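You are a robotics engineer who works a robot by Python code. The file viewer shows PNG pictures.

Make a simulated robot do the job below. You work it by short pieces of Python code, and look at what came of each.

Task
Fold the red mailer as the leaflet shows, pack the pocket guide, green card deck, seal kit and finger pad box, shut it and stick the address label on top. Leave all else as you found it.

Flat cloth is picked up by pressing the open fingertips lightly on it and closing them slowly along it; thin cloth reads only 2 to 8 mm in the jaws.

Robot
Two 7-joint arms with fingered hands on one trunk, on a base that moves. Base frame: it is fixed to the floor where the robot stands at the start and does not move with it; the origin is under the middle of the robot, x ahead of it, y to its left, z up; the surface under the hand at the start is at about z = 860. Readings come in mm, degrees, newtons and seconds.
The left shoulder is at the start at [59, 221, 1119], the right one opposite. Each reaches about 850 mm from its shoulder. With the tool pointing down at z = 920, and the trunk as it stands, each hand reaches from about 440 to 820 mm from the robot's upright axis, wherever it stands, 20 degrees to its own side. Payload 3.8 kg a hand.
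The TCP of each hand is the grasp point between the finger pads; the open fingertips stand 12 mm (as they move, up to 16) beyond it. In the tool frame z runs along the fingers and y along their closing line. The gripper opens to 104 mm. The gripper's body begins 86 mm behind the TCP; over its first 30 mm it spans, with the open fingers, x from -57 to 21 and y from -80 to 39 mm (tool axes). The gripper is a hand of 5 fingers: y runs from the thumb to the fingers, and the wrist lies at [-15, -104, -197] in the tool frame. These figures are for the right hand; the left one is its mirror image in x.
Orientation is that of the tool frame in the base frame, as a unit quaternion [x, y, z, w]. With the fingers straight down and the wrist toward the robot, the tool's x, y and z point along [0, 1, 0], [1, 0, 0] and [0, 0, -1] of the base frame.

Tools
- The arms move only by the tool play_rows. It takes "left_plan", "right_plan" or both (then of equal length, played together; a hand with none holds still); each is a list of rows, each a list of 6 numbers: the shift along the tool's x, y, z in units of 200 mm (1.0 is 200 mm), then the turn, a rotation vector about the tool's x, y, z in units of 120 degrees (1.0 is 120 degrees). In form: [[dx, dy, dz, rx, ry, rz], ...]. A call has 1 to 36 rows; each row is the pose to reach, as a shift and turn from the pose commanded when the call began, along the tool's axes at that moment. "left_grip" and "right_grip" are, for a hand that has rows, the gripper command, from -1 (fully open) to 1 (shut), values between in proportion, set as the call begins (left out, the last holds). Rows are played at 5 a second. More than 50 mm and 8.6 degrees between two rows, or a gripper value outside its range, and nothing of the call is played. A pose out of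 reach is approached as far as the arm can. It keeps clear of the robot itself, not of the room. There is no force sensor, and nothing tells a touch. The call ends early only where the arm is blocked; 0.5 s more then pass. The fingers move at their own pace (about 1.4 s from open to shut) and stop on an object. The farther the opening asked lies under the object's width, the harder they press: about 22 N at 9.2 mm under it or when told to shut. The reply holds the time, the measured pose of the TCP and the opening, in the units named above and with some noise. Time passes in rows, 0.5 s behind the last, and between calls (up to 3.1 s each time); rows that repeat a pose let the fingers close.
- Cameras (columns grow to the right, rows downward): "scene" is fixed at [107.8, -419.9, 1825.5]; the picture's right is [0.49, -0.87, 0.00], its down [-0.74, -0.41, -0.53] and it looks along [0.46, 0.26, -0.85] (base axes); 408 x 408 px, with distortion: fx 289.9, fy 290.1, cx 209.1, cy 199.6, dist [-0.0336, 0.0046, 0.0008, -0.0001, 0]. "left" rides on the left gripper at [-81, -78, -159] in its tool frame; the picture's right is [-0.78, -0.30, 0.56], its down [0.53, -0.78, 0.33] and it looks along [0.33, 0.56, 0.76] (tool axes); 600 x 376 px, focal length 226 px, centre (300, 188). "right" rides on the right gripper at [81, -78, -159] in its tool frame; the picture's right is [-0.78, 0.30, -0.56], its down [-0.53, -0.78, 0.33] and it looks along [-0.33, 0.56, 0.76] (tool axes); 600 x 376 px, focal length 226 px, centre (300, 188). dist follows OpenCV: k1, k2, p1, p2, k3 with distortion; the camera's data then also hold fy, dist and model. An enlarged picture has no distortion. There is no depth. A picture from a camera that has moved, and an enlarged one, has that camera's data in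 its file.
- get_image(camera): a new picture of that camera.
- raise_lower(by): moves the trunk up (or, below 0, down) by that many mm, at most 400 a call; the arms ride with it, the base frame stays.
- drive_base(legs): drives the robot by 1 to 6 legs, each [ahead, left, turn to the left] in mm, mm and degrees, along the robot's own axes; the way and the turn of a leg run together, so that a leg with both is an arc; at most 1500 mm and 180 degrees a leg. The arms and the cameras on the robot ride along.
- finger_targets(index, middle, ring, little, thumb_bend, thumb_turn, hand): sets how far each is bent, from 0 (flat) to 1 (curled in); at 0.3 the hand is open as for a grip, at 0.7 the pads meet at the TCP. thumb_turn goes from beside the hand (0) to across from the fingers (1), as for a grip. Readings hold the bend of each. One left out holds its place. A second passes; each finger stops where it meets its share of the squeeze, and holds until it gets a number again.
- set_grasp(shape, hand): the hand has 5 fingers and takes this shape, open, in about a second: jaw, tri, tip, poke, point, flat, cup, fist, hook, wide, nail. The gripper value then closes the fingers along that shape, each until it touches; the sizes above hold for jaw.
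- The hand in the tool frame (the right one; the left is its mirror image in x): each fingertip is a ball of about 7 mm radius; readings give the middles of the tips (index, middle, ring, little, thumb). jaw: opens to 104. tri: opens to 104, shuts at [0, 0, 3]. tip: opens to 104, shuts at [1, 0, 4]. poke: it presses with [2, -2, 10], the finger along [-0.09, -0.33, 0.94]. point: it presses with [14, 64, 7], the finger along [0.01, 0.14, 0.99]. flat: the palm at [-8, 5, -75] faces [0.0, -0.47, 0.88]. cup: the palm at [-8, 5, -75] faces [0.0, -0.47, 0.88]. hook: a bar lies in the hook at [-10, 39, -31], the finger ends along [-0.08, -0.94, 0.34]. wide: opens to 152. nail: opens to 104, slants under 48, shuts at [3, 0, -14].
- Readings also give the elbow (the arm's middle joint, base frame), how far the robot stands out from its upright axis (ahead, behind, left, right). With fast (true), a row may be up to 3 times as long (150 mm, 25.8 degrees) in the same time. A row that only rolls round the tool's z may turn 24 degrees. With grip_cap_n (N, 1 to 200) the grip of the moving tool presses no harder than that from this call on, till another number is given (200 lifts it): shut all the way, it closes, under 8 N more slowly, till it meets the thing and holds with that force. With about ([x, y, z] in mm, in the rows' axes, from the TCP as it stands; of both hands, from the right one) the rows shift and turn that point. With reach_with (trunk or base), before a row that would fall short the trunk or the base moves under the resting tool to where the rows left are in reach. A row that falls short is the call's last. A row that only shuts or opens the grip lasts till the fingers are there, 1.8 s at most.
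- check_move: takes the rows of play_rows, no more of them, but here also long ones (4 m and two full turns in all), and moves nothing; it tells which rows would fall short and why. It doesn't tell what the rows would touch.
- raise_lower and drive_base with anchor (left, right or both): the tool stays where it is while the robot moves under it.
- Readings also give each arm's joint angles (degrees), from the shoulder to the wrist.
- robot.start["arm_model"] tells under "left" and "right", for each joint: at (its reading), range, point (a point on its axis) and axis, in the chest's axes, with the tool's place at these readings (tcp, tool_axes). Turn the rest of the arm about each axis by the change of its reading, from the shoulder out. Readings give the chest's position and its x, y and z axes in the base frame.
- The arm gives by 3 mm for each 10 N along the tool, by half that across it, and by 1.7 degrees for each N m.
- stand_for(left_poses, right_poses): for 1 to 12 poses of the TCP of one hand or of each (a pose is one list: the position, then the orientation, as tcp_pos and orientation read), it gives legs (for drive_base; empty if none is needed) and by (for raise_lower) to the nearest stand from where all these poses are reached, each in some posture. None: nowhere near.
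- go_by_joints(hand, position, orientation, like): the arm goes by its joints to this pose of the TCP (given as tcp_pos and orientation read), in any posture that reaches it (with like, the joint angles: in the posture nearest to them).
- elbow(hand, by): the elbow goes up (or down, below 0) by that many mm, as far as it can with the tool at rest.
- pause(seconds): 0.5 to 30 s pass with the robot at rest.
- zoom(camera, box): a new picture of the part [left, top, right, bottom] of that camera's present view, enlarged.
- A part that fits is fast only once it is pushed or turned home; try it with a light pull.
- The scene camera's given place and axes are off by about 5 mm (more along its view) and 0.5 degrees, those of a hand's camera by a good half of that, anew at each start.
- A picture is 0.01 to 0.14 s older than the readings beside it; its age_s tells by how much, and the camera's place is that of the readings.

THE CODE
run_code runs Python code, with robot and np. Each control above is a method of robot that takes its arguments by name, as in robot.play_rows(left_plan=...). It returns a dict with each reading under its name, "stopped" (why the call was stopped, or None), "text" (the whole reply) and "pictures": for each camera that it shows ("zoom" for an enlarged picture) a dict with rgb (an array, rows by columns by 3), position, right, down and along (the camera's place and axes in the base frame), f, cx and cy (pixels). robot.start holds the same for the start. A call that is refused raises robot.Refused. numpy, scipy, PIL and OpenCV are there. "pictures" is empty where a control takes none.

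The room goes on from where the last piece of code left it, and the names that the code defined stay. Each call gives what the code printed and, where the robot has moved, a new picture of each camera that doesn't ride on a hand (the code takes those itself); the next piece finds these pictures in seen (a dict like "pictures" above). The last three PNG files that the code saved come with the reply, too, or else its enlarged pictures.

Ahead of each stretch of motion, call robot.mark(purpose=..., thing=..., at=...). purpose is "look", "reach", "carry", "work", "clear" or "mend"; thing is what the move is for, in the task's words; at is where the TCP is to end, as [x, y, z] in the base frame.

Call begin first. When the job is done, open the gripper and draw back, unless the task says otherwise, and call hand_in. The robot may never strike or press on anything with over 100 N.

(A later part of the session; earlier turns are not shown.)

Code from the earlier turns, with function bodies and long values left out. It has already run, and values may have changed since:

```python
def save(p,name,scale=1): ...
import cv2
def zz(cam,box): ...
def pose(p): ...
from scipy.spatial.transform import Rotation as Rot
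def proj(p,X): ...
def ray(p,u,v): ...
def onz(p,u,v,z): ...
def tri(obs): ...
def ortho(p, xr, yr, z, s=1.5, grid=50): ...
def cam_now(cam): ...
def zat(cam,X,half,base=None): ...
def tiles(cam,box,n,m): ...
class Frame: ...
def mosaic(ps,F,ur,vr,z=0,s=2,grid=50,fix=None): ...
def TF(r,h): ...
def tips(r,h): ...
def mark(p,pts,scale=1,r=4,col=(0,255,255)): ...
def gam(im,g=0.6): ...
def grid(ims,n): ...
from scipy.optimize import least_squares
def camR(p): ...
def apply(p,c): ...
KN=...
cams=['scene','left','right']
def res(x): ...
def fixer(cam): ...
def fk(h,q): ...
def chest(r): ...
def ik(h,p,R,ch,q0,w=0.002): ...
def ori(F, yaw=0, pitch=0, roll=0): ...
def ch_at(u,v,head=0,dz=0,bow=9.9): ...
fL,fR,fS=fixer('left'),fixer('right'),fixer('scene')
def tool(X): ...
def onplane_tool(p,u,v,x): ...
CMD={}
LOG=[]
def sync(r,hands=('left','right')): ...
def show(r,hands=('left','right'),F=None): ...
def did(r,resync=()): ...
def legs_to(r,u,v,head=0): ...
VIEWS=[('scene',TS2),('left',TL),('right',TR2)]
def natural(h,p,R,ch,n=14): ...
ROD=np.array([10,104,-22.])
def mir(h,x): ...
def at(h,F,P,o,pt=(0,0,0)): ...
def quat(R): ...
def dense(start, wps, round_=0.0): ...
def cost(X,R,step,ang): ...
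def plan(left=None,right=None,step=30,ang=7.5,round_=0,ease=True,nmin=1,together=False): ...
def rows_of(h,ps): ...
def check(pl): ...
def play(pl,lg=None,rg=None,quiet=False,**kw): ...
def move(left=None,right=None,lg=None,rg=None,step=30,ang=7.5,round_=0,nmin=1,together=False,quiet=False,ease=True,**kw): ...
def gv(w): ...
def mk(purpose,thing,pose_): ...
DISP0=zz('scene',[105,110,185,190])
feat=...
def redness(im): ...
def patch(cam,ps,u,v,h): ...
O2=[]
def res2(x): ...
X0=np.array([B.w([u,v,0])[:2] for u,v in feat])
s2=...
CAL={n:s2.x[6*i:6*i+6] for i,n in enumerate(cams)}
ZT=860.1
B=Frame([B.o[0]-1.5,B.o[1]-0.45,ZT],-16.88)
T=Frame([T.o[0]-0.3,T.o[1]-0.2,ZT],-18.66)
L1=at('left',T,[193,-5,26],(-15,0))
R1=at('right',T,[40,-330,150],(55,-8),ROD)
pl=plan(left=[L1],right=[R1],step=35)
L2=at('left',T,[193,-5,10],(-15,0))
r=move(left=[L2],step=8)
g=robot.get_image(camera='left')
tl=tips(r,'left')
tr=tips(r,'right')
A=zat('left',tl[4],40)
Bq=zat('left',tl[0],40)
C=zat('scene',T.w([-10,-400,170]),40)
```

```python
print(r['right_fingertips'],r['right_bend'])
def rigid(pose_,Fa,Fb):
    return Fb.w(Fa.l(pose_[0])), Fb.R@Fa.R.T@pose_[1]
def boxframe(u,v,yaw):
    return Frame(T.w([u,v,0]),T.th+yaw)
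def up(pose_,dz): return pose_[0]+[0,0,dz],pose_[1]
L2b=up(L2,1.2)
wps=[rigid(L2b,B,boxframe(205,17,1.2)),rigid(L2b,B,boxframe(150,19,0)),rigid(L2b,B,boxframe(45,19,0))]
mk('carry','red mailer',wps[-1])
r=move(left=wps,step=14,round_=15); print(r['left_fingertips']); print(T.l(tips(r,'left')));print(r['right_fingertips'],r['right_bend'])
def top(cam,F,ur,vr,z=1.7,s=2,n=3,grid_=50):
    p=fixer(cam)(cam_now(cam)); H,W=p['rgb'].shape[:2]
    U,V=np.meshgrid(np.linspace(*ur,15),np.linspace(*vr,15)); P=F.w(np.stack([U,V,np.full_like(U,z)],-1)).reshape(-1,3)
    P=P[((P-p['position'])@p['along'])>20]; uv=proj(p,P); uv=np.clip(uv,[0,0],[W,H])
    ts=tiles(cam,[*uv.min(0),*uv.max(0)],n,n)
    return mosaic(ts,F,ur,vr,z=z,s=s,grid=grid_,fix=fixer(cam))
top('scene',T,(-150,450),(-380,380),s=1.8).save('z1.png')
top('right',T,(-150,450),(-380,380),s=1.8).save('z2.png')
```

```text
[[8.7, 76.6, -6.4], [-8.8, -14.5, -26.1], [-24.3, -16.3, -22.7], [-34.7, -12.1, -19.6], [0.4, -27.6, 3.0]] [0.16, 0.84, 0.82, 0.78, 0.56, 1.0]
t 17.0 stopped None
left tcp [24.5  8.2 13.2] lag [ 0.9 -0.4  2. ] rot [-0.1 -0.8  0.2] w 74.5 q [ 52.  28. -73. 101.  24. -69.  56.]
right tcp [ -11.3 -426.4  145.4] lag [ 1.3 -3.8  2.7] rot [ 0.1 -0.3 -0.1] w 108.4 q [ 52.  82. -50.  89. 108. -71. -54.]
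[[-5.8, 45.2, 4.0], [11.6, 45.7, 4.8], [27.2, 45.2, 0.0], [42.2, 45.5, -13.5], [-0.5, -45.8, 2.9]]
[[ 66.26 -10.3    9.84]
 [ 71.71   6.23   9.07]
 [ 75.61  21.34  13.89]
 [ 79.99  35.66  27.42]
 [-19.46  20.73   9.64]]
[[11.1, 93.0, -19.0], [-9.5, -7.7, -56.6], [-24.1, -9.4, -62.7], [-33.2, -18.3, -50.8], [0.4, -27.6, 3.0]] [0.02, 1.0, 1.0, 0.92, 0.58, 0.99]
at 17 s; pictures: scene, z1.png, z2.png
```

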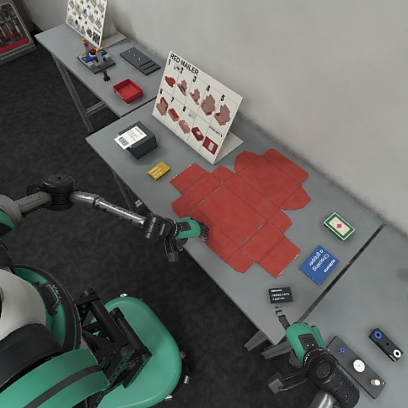

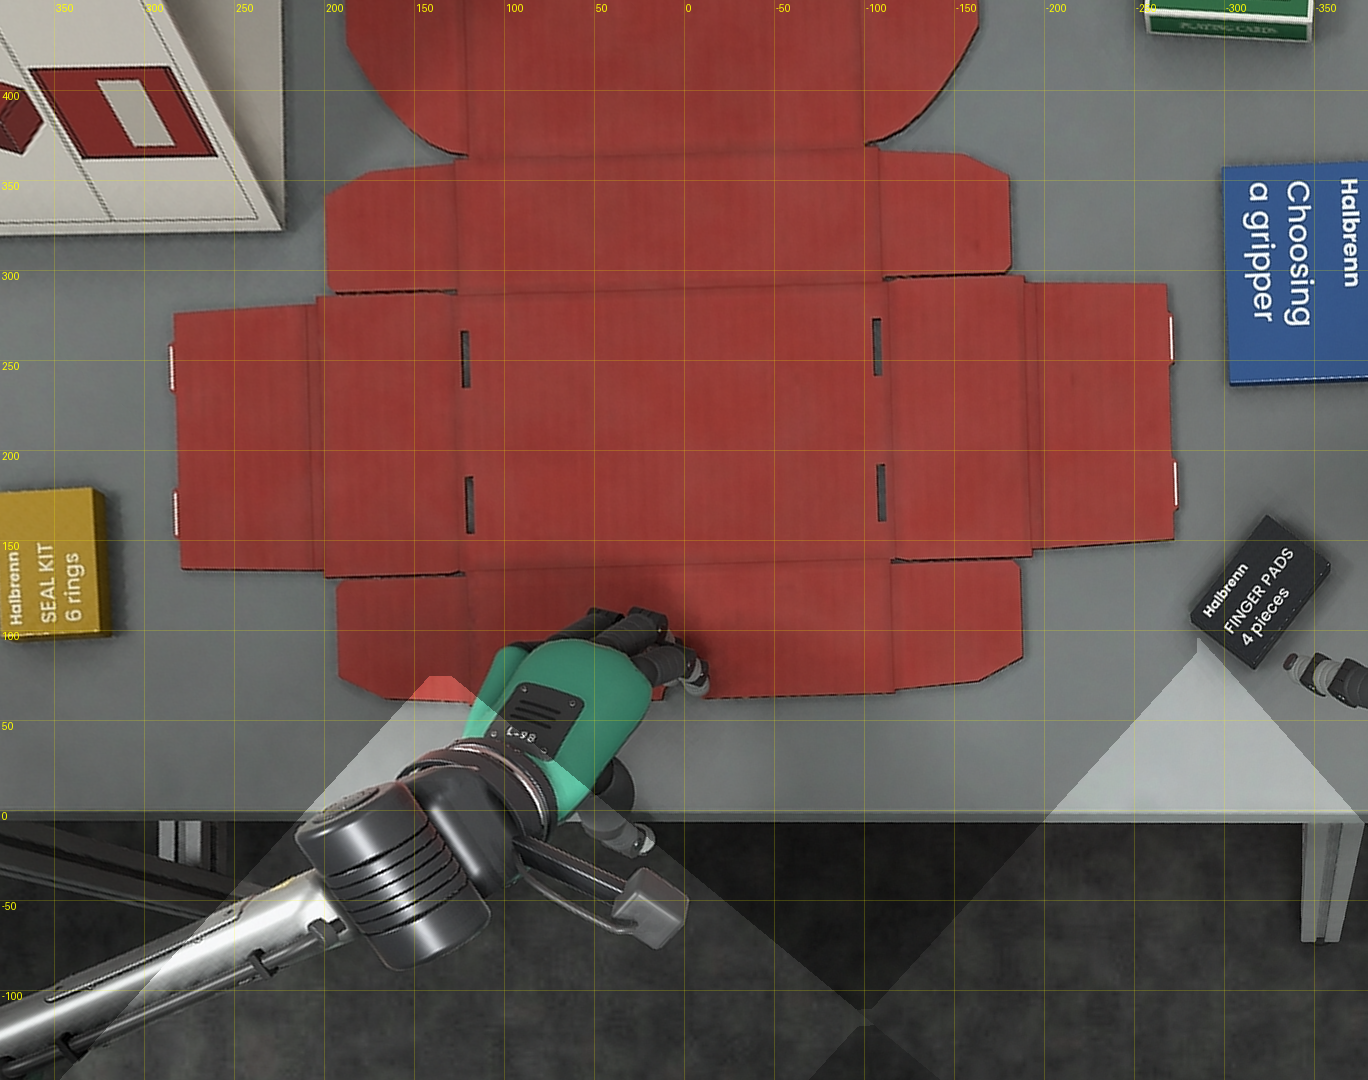

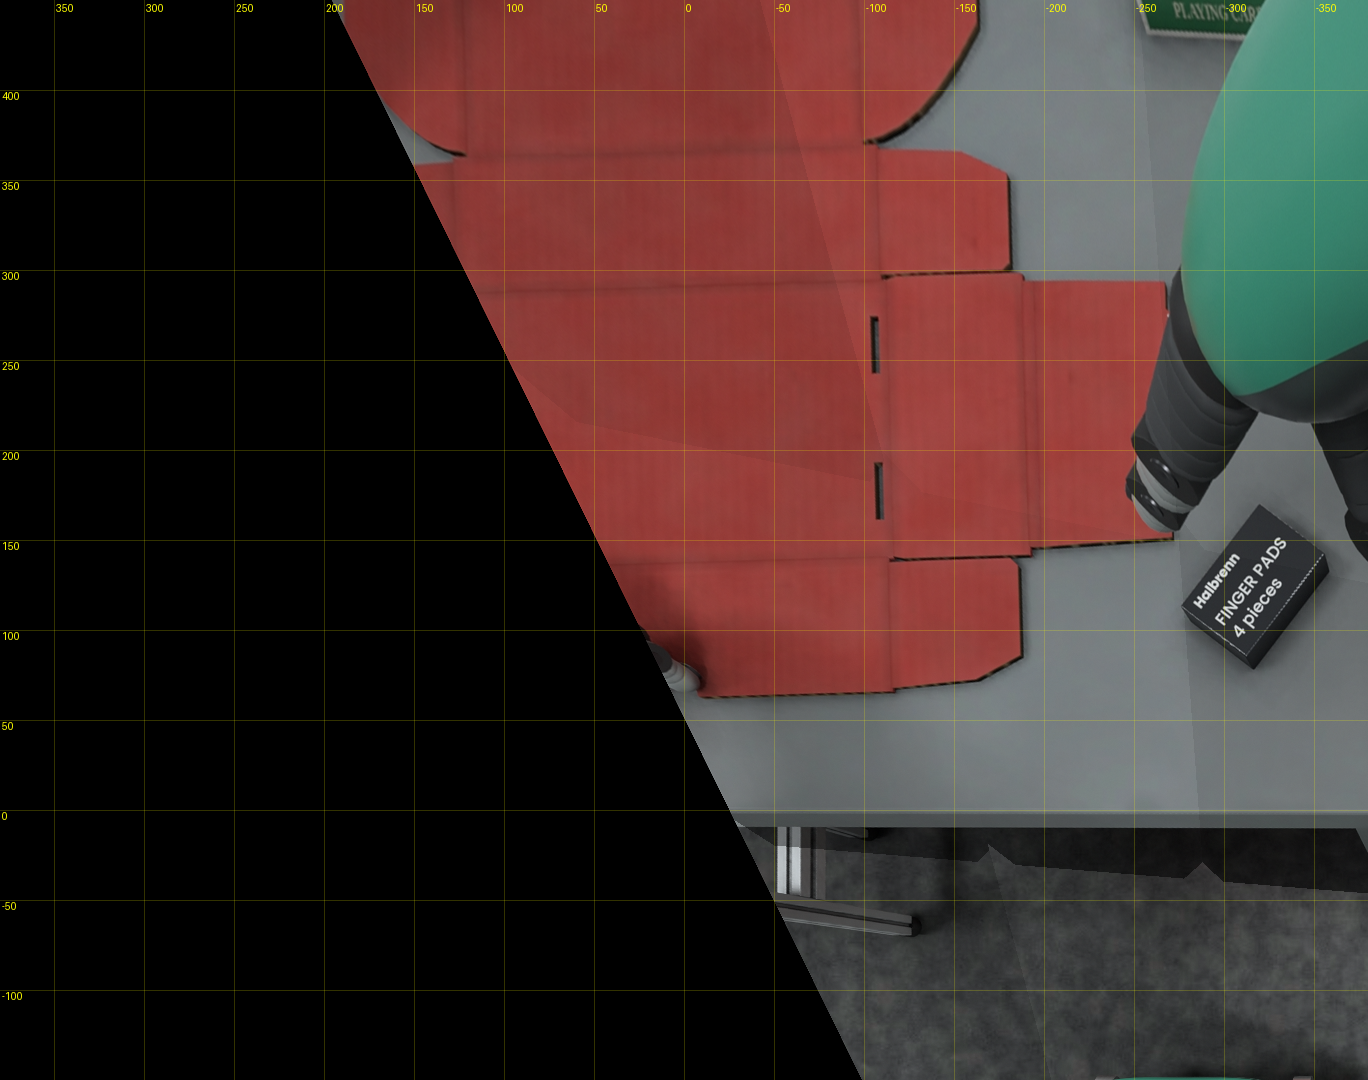

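```python
L3=at('left',T,[15,40,75],(-30,-5))
mk('mend','red mailer',L3)
r=move(left=[up(CMD['left'],20),L3],round_=15,quiet=True)
r=did(robot.finger_targets(index=0.04,middle=1,ring=1,little=1,thumb_bend=1,thumb_turn=0.75,hand='left'))
r=did(robot.finger_targets(thumb_bend=1,thumb_turn=0.75,hand='right'))
r=did(robot.drive_base(legs=legs_to(r,-398,17)),('left','right')); show(r)
for h in ('left','right'): print(r[h+'_fingertips'],r[h+'_bend'])
print(r['robot x, y, heading'],T.l(np.r_[r['robot x, y, heading'][:2],ZT]))
gam(mark(fL(cam_now('left')),tips(r,'left'),2,7)).save('z1.png'); gam(mark(fR(cam_now('right')),tips(r,'right'),2,7)).save('z2.png')
gam(mark(fR(zat('right',tips(r,'left')[1],50)),tips(r,'left'),2,7)).save('z3.png')
```

```text
t 22.8 stopped None
left tcp [75.9 47.3 74.8] lag [0. 0. 0.] rot [0. 0. 0.] w 45.8 q [ 59.  36. -70. 107.  45. -70.  37.]
right tcp [  51.1 -419.9  146. ] lag [0. 0. 0.] rot [0. 0. 0.] w 44.6 q [ 52.  82. -50.  89. 108. -71. -54.]
[[-10.9, 94.4, -21.1], [9.3, -8.9, -56.5], [24.4, -12.2, -60.5], [36.3, 0.9, -12.5], [-21.3, 35.0, -35.1]] [0.01, 0.99, 0.99, 0.72, 1.0, 0.84]
[[11.1, 93.0, -19.0], [-9.5, -7.7, -56.6], [-24.1, -9.4, -62.7], [-36.4, -9.8, -66.8], [21.2, 36.5, -35.0]] [0.02, 1.0, 1.0, 1.0, 1.0, 0.83]
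[34.2, -22.3, -18.4] [-396.46   16.81    0.  ]
at 23 s; pictures: scene, z1.png, z2.png, z3.png
```

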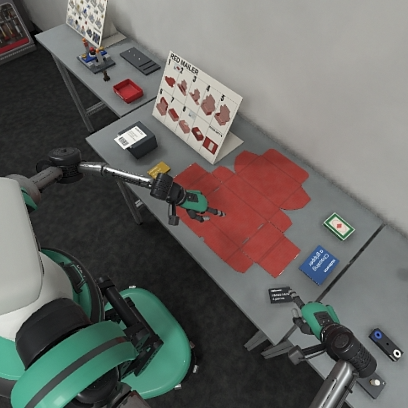

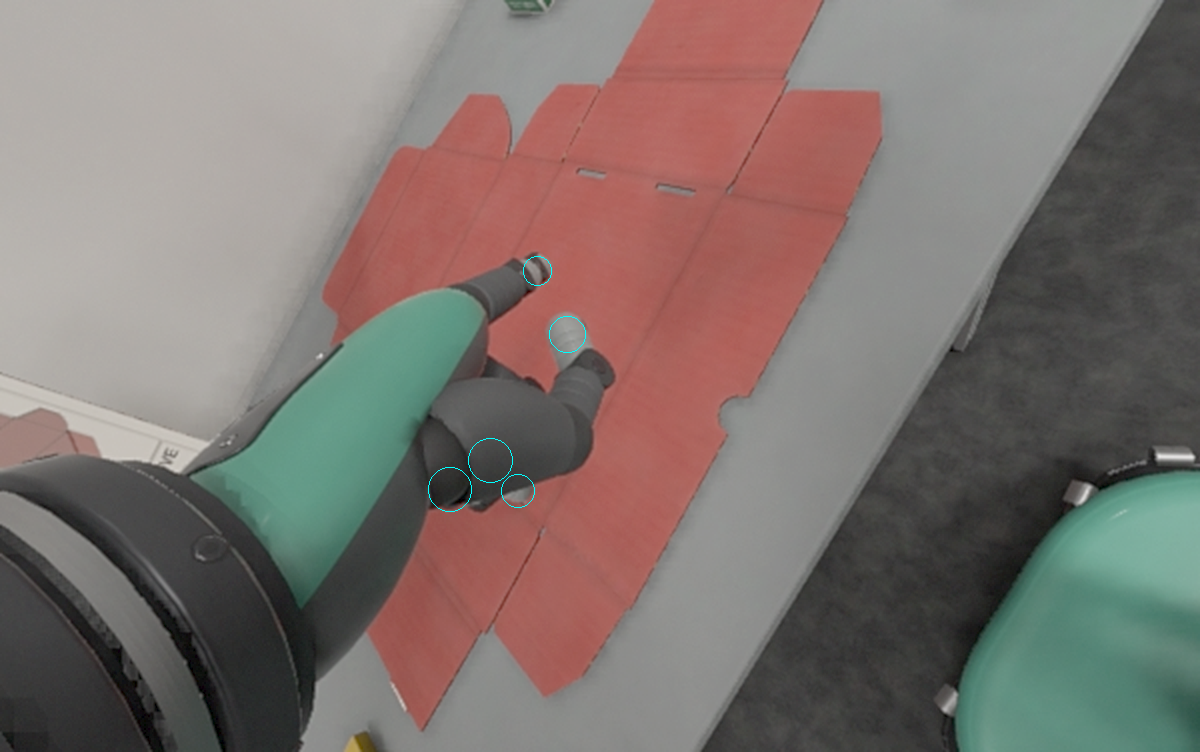

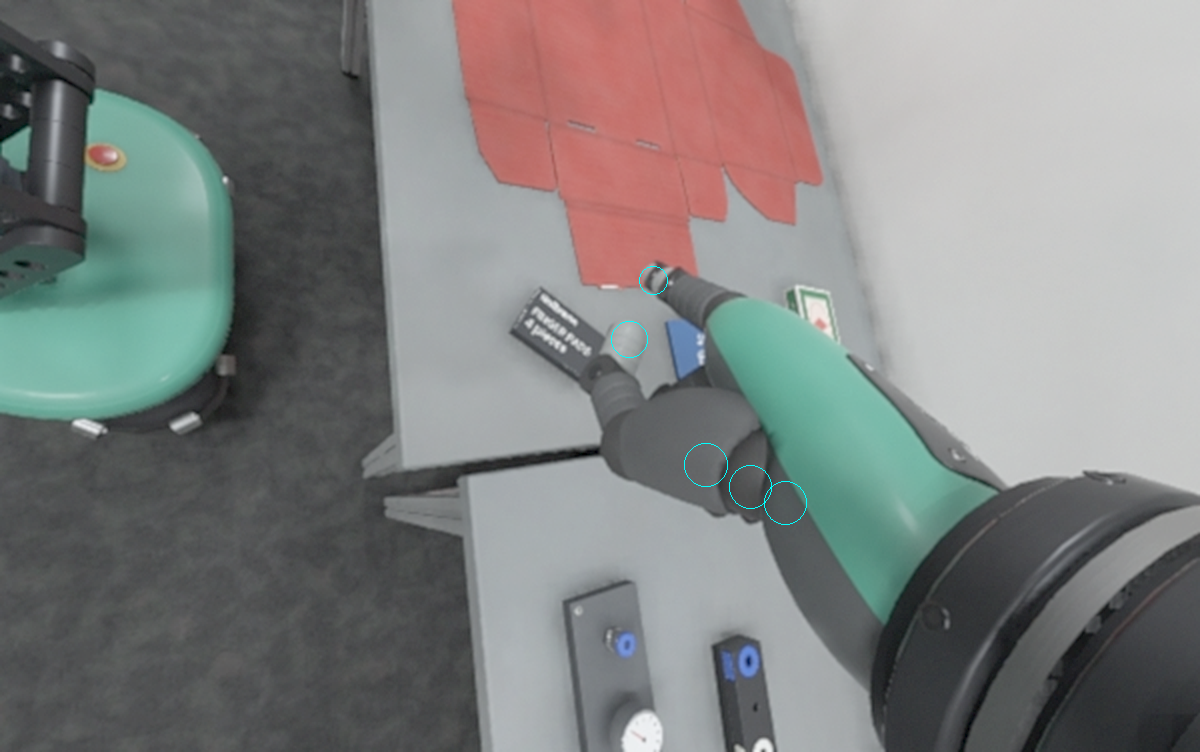

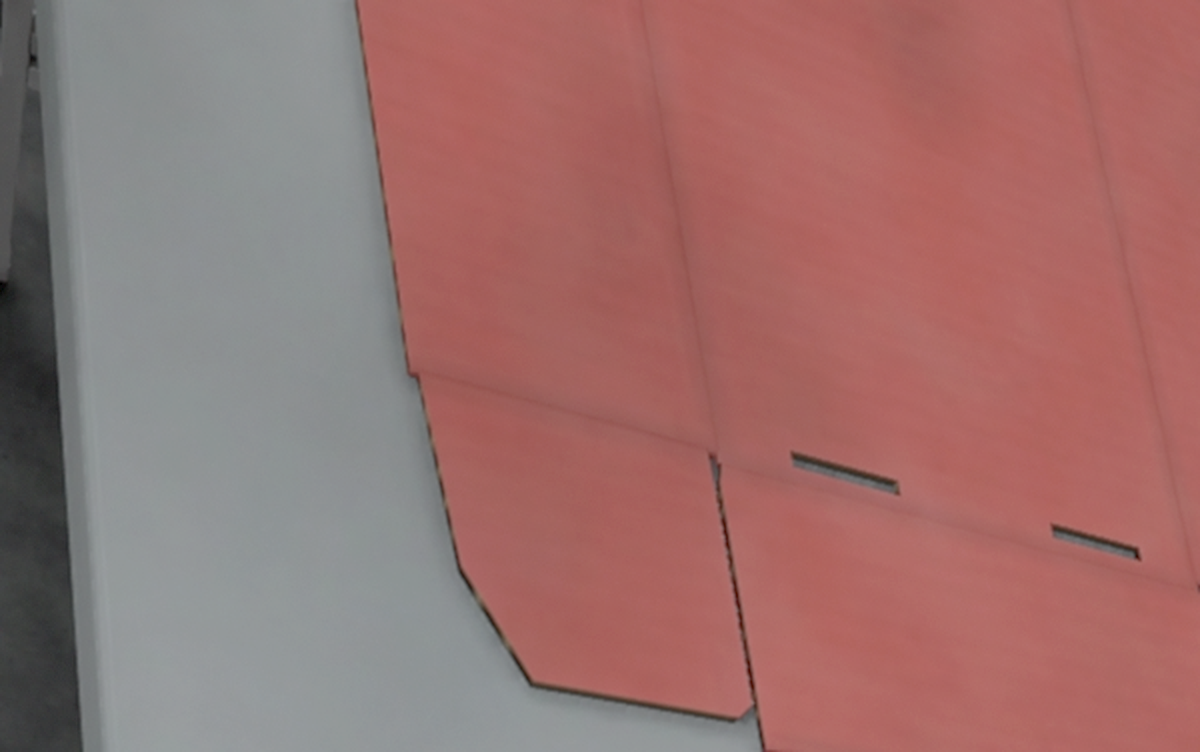

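```python
ROD=np.array([11,93.5,-20.])
def rod(h,F,P,yaw,pitch=-10,roll=0):
    s=-1 if h=='left' else 1
    return at(h,F,P,(yaw*s,pitch,roll*s),ROD)
def tipT(r,h,F=None): return (F or T).l(tips(r,h)[0]).round(1)
def pair(F,z,u=-60): return rod('left',F,[u,80,z],48), rod('right',F,[u,-80,z],48)
a1,b1=pair(B,40); a2,b2=pair(B,16); a3,b3=pair(B,5.5)
mk('reach','red mailer',b3)
pl=plan(left=[a1,a2],right=[b1,b2],step=35,round_=20); check(pl); r=play(pl); print(tipT(r,'left'),tipT(r,'right'))
r=move(left=[a3],right=[b3],step=6); print(tipT(r,'left'),tipT(r,'right'),r['left_fingertips'][0],r['right_fingertips'][0])
a4,b4=pair(boxframe(196,18,0.8),5.5)
mk('carry','red mailer',b4)
r=move(left=[a4],right=[b4],step=9); print(tipT(r,'left'),tipT(r,'right'),r['left_fingertips'][0],r['right_fingertips'][0])
top('scene',T,(-50,450),(-380,380),s=1.8).save('z1.png')
```

```text
check: every row is in reach
left fingertips at the last pose, as now bent (base frame): [[576.0, -136.0, 878.0], [555.0, -42.0, 929.0], [567.0, -33.0, 935.0], [579.0, -32.0, 884.0], [543.0, -90.0, 901.0]]
right fingertips at the last pose, as now bent (base frame): [[529.0, -287.0, 876.0], [461.0, -352.0, 930.0], [467.0, -365.0, 936.0], [474.0, -375.0, 940.0], [478.0, -306.0, 901.0]]
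t 25.4 stopped None
left tcp [ 94.5 160.   12.2] lag [ 1.1 -0.8 -0.3] rot [-0.1  0.1 -0.3] w 45.8 q [ 55.  47. -68.  96.  66. -59.  -2.]
right tcp [ 104.5 -154.2   13. ] lag [1.2 1.5 0.5] rot [-0.   0.   0.1] w 44.6 q [ 53.  48. -63.  93.  69. -60. -12.]
[153.1  82.4  16.6] [157.2 -74.5  15.5]
t 26.5 stopped None
left tcp [ 95.5 159.6   2.5] lag [ 2.1 -1.2  0.5] rot [-0.2 -0.1 -0.2] w 46.8 q [ 54.  46. -68.  95.  65. -58.  -2.]
right tcp [ 103.2 -154.7    1.9] lag [-0.1  1.  -0.1] rot [ 0.2 -0.1 -0.1] w 45.3 q [ 52.  48. -63.  92.  69. -59. -12.]
[154.9  81.2   8.5] [157.1 -74.5   7.3] [-11.1, 95.3, -22.5] [10.8, 93.8, -21.6]
t 28.6 stopped None
left tcp [ 79.3 173.9   3.1] lag [ 1.3 -0.9  1.1] rot [-0.4 -0.3 -0.2] w 46.1 q [ 53.  50. -68.  99.  66. -56.  -3.]
right tcp [  83.2 -141.9    0.8] lag [ 0.8  0.1 -1.2] rot [ 0.  -0.2 -0.1] w 49.3 q [ 50.  49. -64.  98.  65. -58.  -6.]
[136.5  94.8   9. ] [141.9 -57.5  12. ] [-11.5, 94.6, -21.8] [11.6, 98.7, -28.6]
at 29 s; pictures: scene, z1.png
```

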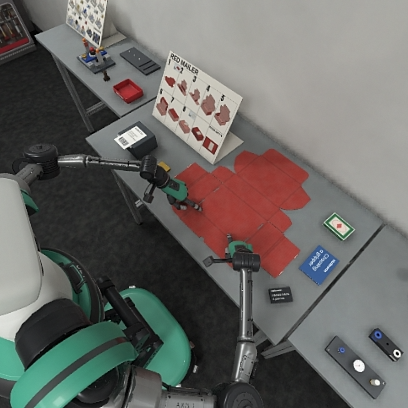

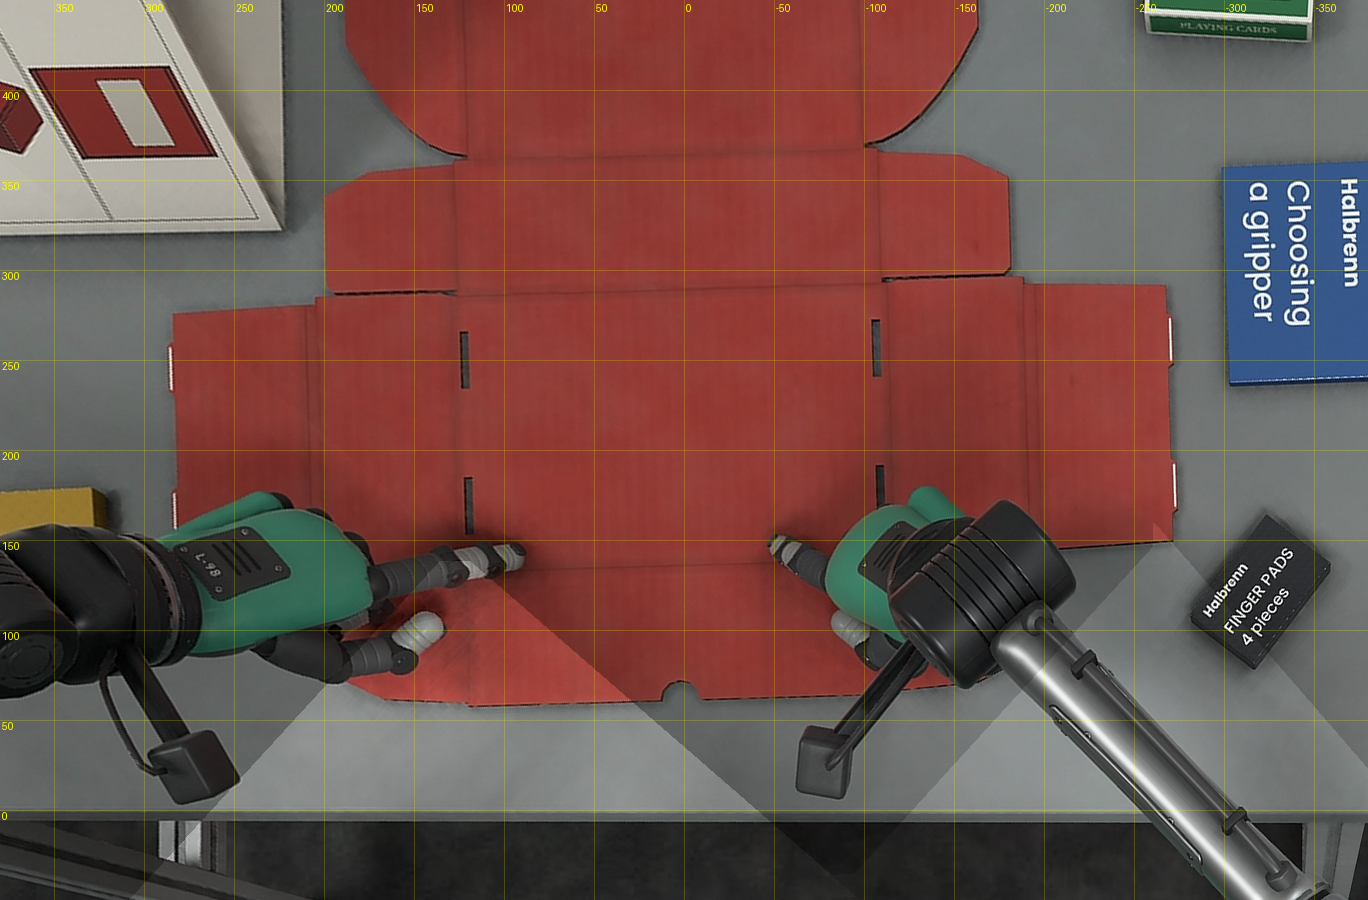

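```python
for x in LOG[-6:]: print(x['t'],x['right_fingertips'][0],x['right_bend'],x['left_fingertips'][0],x['left_bend'])
tl=tips(r,'left'); tr=tips(r,'right')
gam(grid([mark(fL(zat('left',tl[0],32)),tl[:1],1.2,7),mark(fR(zat('right',tr[0],32)),tr[:1],1.2,7),mark(fL(zat('left',tr[0],32)),tr[:1],1.2,7),mark(fR(zat('right',tl[0],32)),tl[:1],1.2,7)],2)).save('z1.png')
gam(grid([mark(fL(cam_now('left')),tr[:1],1.2,7),mark(fR(cam_now('right')),tl[:1],1.2,7)],2)).save('z2.png')
```

```text
19.7 [11.1, 93.0, -19.0] [0.02, 1.0, 1.0, 1.0, 0.58, 0.99] [-10.2, 81.7, -10.6] [0.12, 0.74, 0.74, 0.67, 0.92, 0.79]
21.0 [11.1, 93.0, -19.0] [0.02, 1.0, 1.0, 1.0, 1.0, 0.83] [-10.8, 91.4, -20.0] [0.03, 0.91, 0.9, 0.72, 1.0, 0.83]
22.8 [11.1, 93.0, -19.0] [0.02, 1.0, 1.0, 1.0, 1.0, 0.83] [-10.9, 94.4, -21.1] [0.01, 0.99, 0.99, 0.72, 1.0, 0.84]
25.4 [11.1, 93.0, -19.0] [0.02, 1.0, 1.0, 1.0, 1.0, 0.83] [-10.9, 94.4, -21.1] [0.01, 1.0, 1.0, 0.75, 1.0, 0.84]
26.5 [10.8, 93.8, -21.6] [0.01, 1.0, 1.0, 1.0, 1.0, 0.83] [-11.1, 95.3, -22.5] [0.0, 1.0, 1.0, 0.79, 1.0, 0.84]
28.6 [11.6, 98.7, -28.6] [0.0, 1.0, 1.0, 1.0, 1.0, 0.83] [-11.5, 94.6, -21.8] [0.01, 1.0, 1.0, 0.86, 1.0, 0.84]
at 29 s; pictures: z1.png, z2.png
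```

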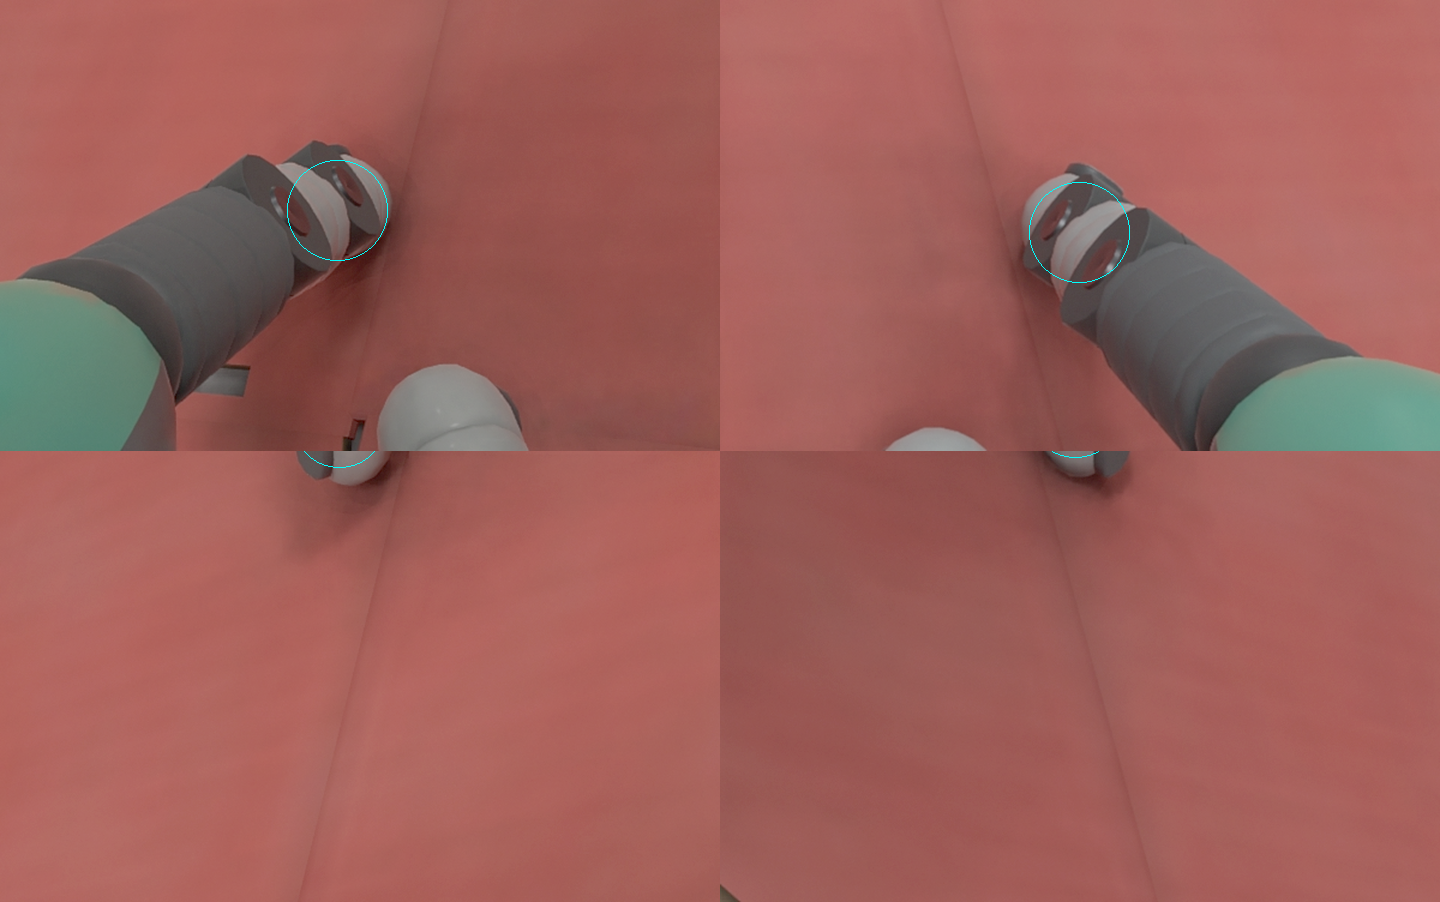

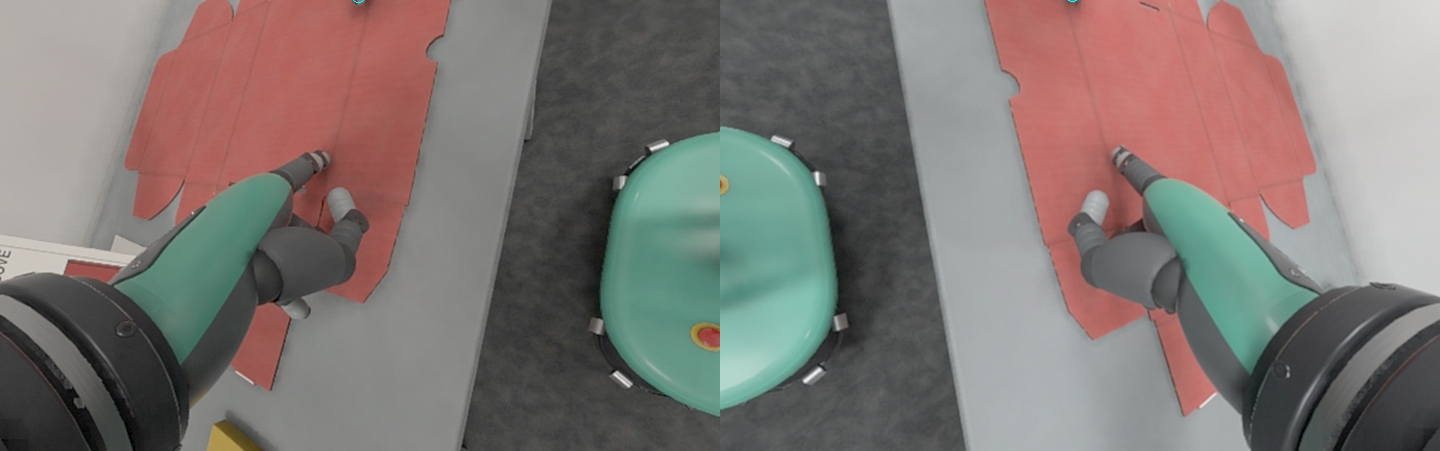

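```python
mk('mend','red mailer',up(b4,-4))
r=move(left=[up(a4,-4)],right=[up(b4,-4.5)],step=6); print(tipT(r,'left'),tipT(r,'right'),r['left_fingertips'][0],r['right_fingertips'][0])
a5,b5=pair(boxframe(182,22,0.5),1.5); b5=up(b5,-0.5)
mk('carry','red mailer',b5)
r=move(left=[a5],right=[b5],step=6); print(tipT(r,'left'),tipT(r,'right'),r['left_fingertips'][0],r['right_fingertips'][0])
top('scene',T,(-50,450),(-380,380),s=1.8).save('z1.png')
```

```text
t 29.4 stopped None
left tcp [ 78.3 174.3  -2.7] lag [ 0.3 -0.4 -0.7] rot [-0.6 -0.4 -0. ] w 47.9 q [ 53.  51. -69.  98.  66. -55.  -3.]
right tcp [  82.6 -141.6   -2.5] lag [ 0.2  0.3 -0. ] rot [ 0.  -0.2 -0.1] w 49.3 q [ 50.  49. -64.  97.  65. -58.  -6.]
[137.4  92.6   7.2] [142.  -55.6   8.7] [-12.1, 97.2, -25.9] [12.2, 100.4, -28.8]
t 30.7 stopped None
left tcp [ 66.7 178.1  -0.7] lag [ 1.8 -1.3  1.3] rot [-0.6 -0.5  0.2] w 47.3 q [ 52.  53. -69. 102.  66. -54.  -2.]
right tcp [  69.4 -135.6   -2.8] lag [ 1.8  1.8 -0.3] rot [ 0.  -0.2  0.2] w 49.8 q [ 49.  50. -64. 101.  64. -58.  -4.]
[123.   95.2   7.5] [128.7 -49.5   8.4] [-14.9, 96.5, -23.9] [12.2, 100.4, -28.8]
at 31 s; pictures: scene, z1.png
```

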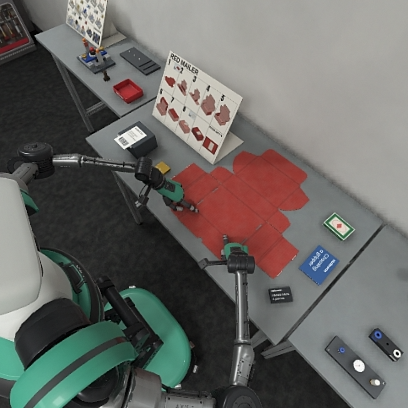

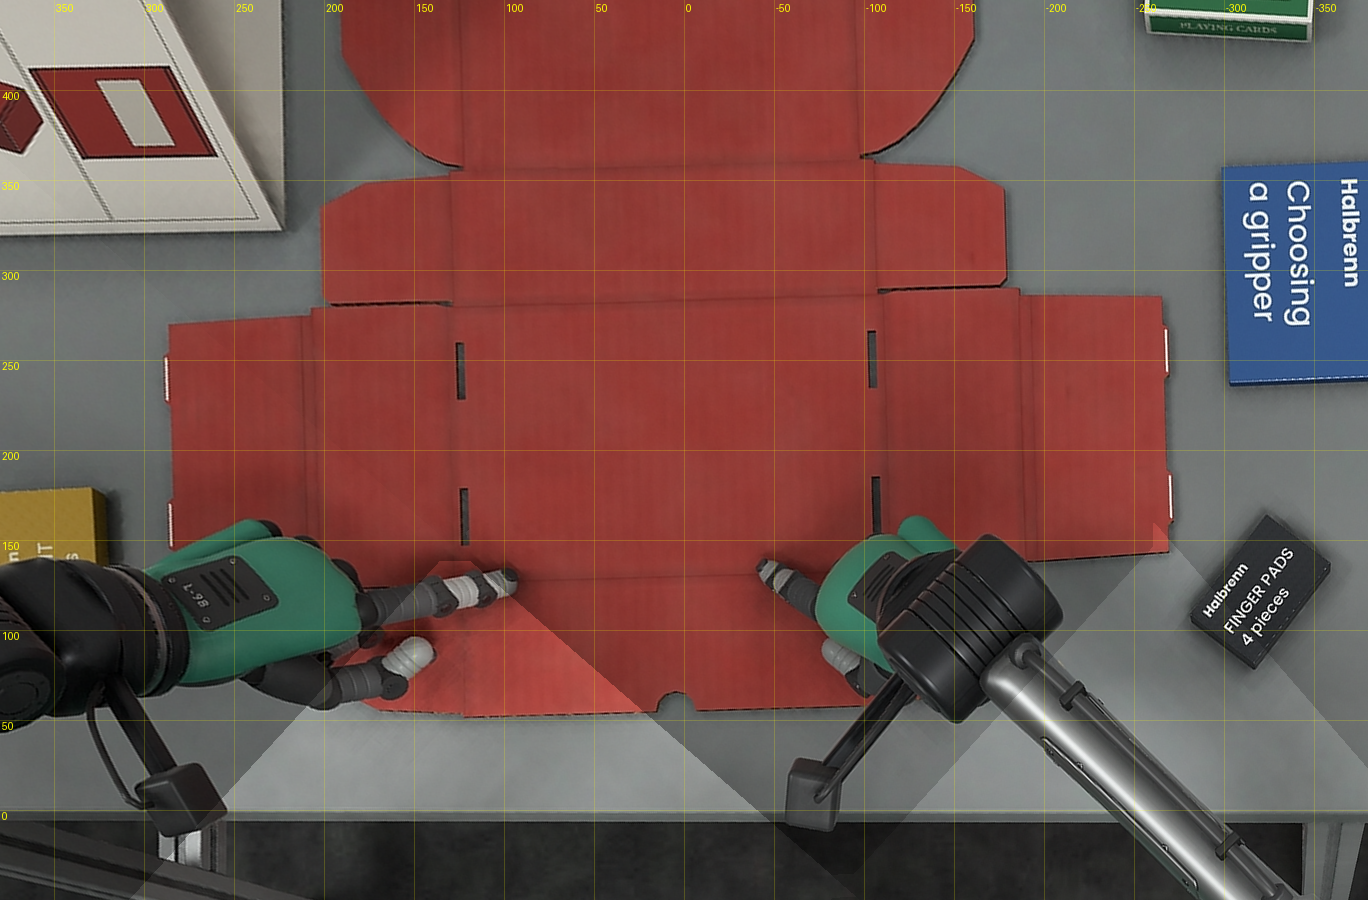

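```python
def rot_about(pose_,P,axis,deg):
    Q=Rot.from_rotvec(np.radians(deg)*np.asarray(axis,float)/np.linalg.norm(axis)).as_matrix()
    return P+Q@(pose_[0]-P),Q@pose_[1]
def tipof(h,pose_): return pose_[0]+pose_[1]@mir(h,ROD)
def steeper(h,pose_,deg): return rot_about(pose_,tipof(h,pose_),pose_[1][:,0],deg)
F0=boxframe(206.7,8.7,1.65)
aa=up(steeper('left',a5,5),-2.5); bb=up(steeper('right',b5,5),-2.5)
print(T.l(aa[0]),T.l(a5[0]))
Fs=[boxframe(196,11,1.4),boxframe(165,17,0.5),boxframe(100,17,0)]
mk('carry','red mailer',rigid(bb,F0,Fs[-1]))
r=move(left=[rigid(aa,F0,F) for F in Fs],right=[rigid(bb,F0,F) for F in Fs],step=10,round_=10,together=True)
print(tipT(r,'left'),tipT(r,'right'),r['left_fingertips'][0],r['right_fingertips'][0])
top('scene',T,(-100,400),(-380,380),s=1.8).save('z1.png')
```

```text
[ 64.9  179.31   3.88] [ 64.86 179.35  -1.96]
t 33.8 stopped None
left tcp [-36.8 188.9   6.2] lag [ 0.  -2.7  2.3] rot [-0.6 -0.4 -0.2] w 50.3 q [ 48.  65. -71. 122.  60. -58.   7.]
right tcp [ -43.2 -124.2    2.8] lag [-0.   0.8 -0.6] rot [ 0.  -0.3 -0.2] w 53.5 q [ 44.  60. -68. 123.  53. -64.  15.]
[ 25.  108.    8.4] [ 22.7 -35.2  10.1] [-5.8, 98.0, -27.2] [13.1, 104.4, -35.1]
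at 34 s; pictures: scene, z1.png
```

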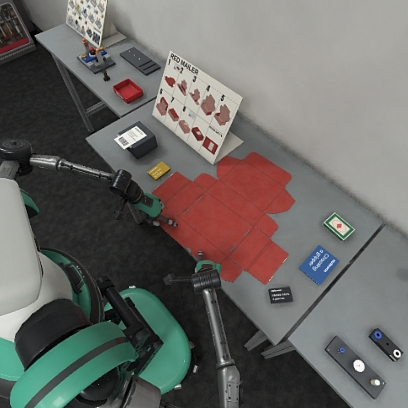

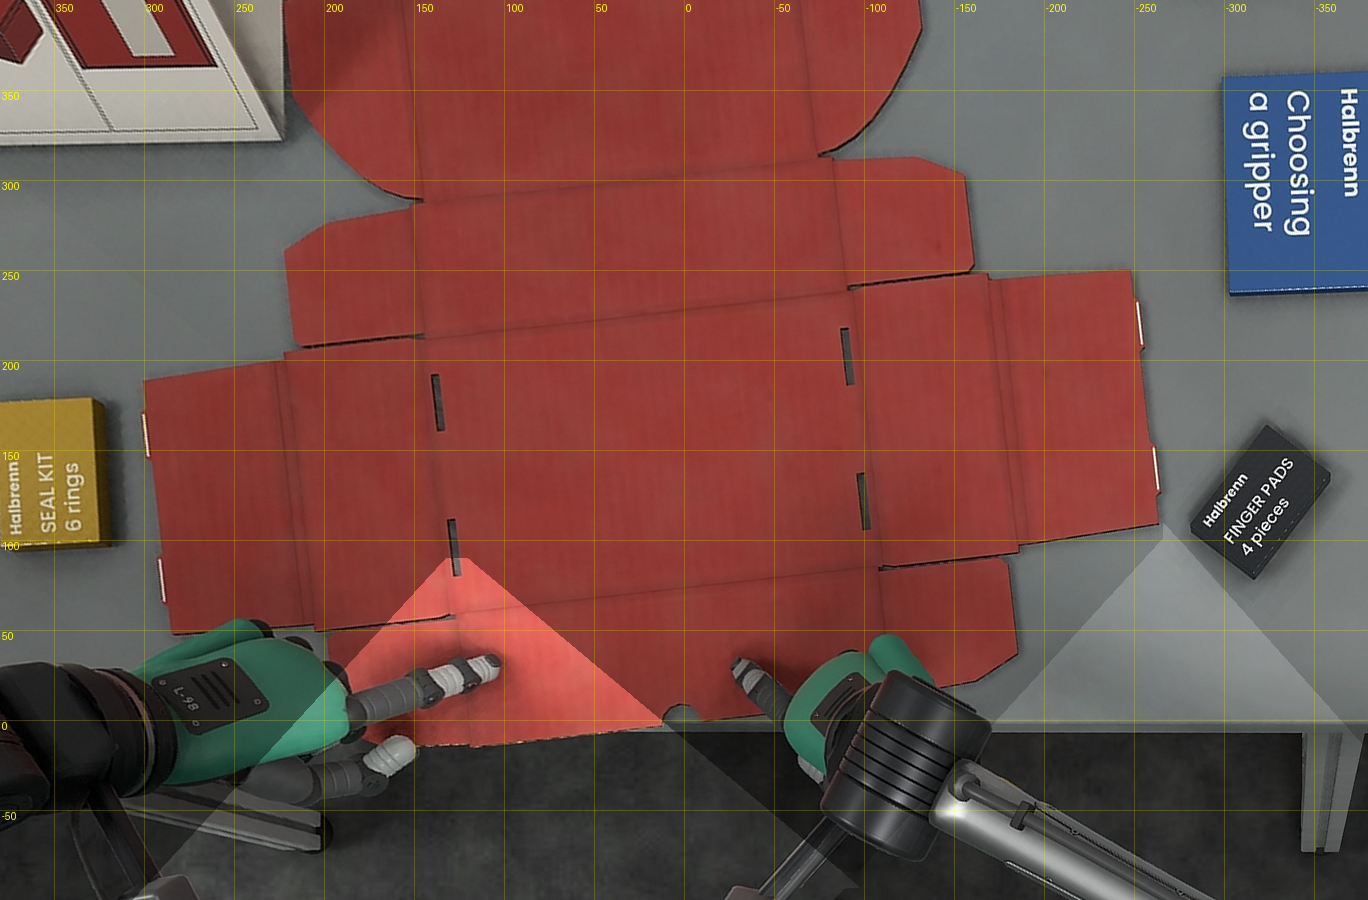

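```python
F0=boxframe(149.2,18.5,6.4)
def pair2(F,z,u): return rod('left',F,[u,235,z],25,-22), rod('right',F,[u,-235,z],30,-22)
a1,b1=pair2(F0,40,70); a2,b2=pair2(F0,20,88)
mk('mend','red mailer',b2)
pl=plan(left=[up(CMD['left'],28),a1,a2],right=[up(CMD['right'],32),b1,b2],step=35,round_=20); check(pl); r=play(pl)
print(tipT(r,'left',F0),tipT(r,'right',F0),r['left_fingertips'],r['right_fingertips'],r['left_bend'],r['right_bend'])
gam(grid([mark(fL(cam_now('left')),tips(r,'left'),1.2,7),mark(fR(cam_now('right')),tips(r,'right'),1.2,7),mark(fL(zat('left',tips(r,'left')[0],32)),tips(r,'left'),1.2,7),mark(fR(zat('right',tips(r,'right')[0],32)),tips(r,'right'),1.2,7)],2)).save('z2.png')
```

```text
check: every row is in reach
left fingertips at the last pose, as now bent (base frame): [[697.0, 14.0, 885.0], [638.0, 79.0, 952.0], [647.0, 91.0, 959.0], [655.0, 99.0, 962.0], [644.0, 35.0, 916.0]]
right fingertips at the last pose, as now bent (base frame): [[603.0, -437.0, 890.0], [520.0, -488.0, 952.0], [523.0, -501.0, 958.0], [528.0, -512.0, 962.0], [540.0, -448.0, 915.0]]
t 36.3 stopped None
left tcp [125.  300.6  35.5] lag [ 0.3 -1.8 -1. ] rot [-0.  0.  0.] w 44.6 q [ 60.  51. -65.  83.  68. -72.   9.]
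right tcp [ 194.2 -270.9   37.7] lag [ 0.7 -0.9  1.2] rot [ 0.2  0.2 -0.4] w 53.5 q [ 66.  35. -60.  54.  70. -74. -23.]
[ 86.2 234.4  19.5] [ 101.2 -227.8   30.9] [[-10.8, 91.3, -19.7], [9.5, -6.8, -57.0], [24.8, -9.8, -63.3], [35.7, -10.7, -66.8], [-21.3, 35.0, -35.1]] [[12.5, 103.7, -34.7], [-9.5, -7.7, -56.6], [-24.1, -9.4, -62.7], [-36.4, -9.8, -66.8], [21.2, 36.5, -35.0]] [0.04, 1.0, 1.0, 1.0, 1.0, 0.84] [0.0, 1.0, 1.0, 1.0, 1.0, 0.83]
at 36 s; pictures: scene, z2.png
```

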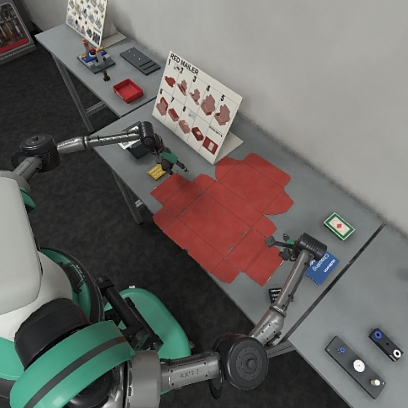

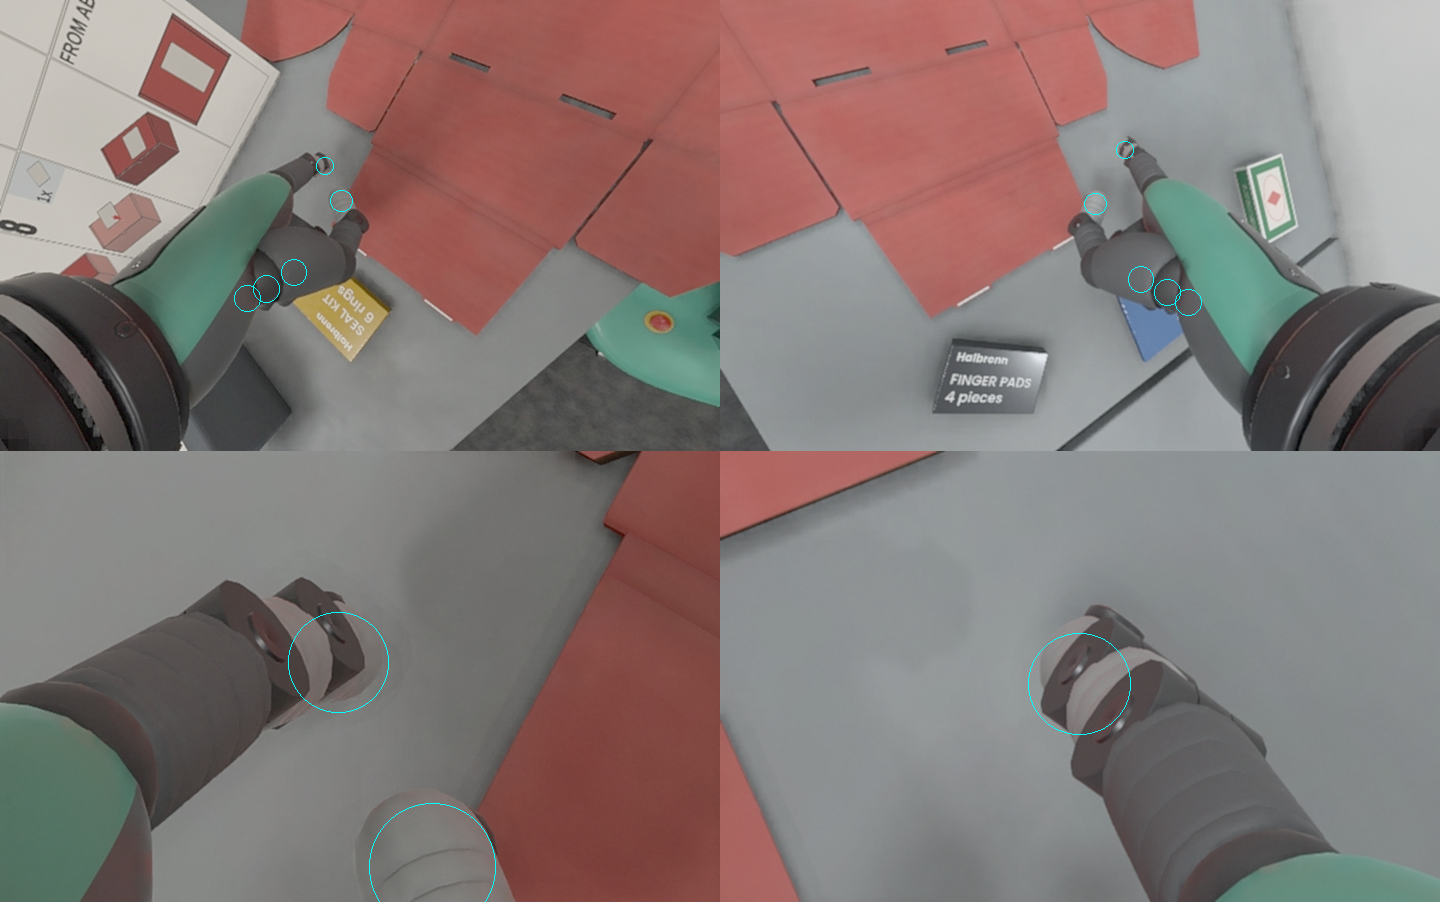

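```python
r=did(robot.finger_targets(index=0.05,hand='right')); print(r['text'][:900])
print(tipT(r,'left',F0),tipT(r,'right',F0),r['left_fingertips'][0],r['right_fingertips'][0],r['left_bend'],r['right_bend'])
```

```text
t: 37.4
left_tcp_pos: [620.5, 78.7, 894.2]
left_orientation: [0.879, 0.436, -0.084, -0.171]
left_grip_width: 44.6
left_shape: fingers
left_bend: [0.04, 1.0, 1.0, 1.0, 1.0, 0.84]
left_fingertips: [[-10.8, 91.3, -19.7], [9.5, -6.8, -57.0], [24.8, -9.8, -63.3], [35.7, -10.7, -66.8], [-21.3, 35.0, -35.1]]
left_joint angles: [60.1, 51.2, -64.7, 82.8, 67.9, -71.5, 9.5]
left_elbow: [362.3, 322.5, 1150.6]
right_tcp_pos: [501.8, -484.0, 897.4]
right_orientation: [0.58, 0.792, -0.153, -0.112]
right_grip_width: 43.3
right_shape: fingers
right_bend: [0.05, 1.0, 1.0, 1.0, 1.0, 0.83]
right_fingertips: [[10.9, 91.1, -18.0], [-9.5, -7.7, -56.6], [-24.1, -9.4, -62.7], [-36.4, -9.8, -66.8], [21.2, 36.5, -35.0]]
right_joint angles: [65.6, 35.2, -60.0, 54.8, 70.3, -73.8, -22.7]
right_elbow: [159.9, -454.9, 1144.0]
trunk travel left (down, up): [-320.0, 136.0]
robot x, y, heading: [34.0, -22.2, -18.4]
stands
[ 87.9 233.7  18.2] [  86.3 -237.9   20.1] [-10.8, 91.3, -19.7] [10.9, 91.1, -18.0] [0.04, 1.0, 1.0, 1.0, 1.0, 0.84] [0.05, 1.0, 1.0, 1.0, 1.0, 0.83]
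at 37 s; pictures: scene
```

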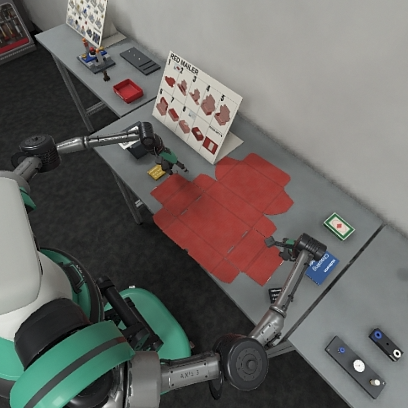

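```python
ROD=np.array([11,91.5,-19.])
a3,b3=pair2(F0,3.5,85); a4,b4=pair2(F0,3.5,78)
a5,b5=pair2(boxframe(128,17,0.8),3.5,76); a6,b6=pair2(boxframe(90,17,0),3.5,76)
mk('carry','red mailer',b6)
r=move(left=[a3,a4,a5,a6],right=[b3,b4,b5,b6],step=9,round_=3,together=True)
print(tipT(r,'left'),tipT(r,'right'),r['left_fingertips'][0],r['right_fingertips'][0])
top('scene',T,(-100,400),(-380,380),s=1.8).save('z1.png')
```

```text
t 40.8 stopped None
left tcp [ 89.7 297.7  19.5] lag [ 2.4 -3.1 -0.7] rot [-0.2 -0.2 -0.1] w 44.6 q [ 57.  57. -66.  91.  70. -68.   6.]
right tcp [  93.3 -272.5   19.7] lag [ 1.4  1.  -0.5] rot [ 0.  -0.1 -0.1] w 49.1 q [ 54.  56. -61.  90.  69. -70.  -0.]
[169.2 250.2   4.4] [ 177.  -215.1    7.4] [-9.2, 91.2, -20.1] [8.0, 98.5, -26.3]
at 41 s; pictures: scene, z1.png
```

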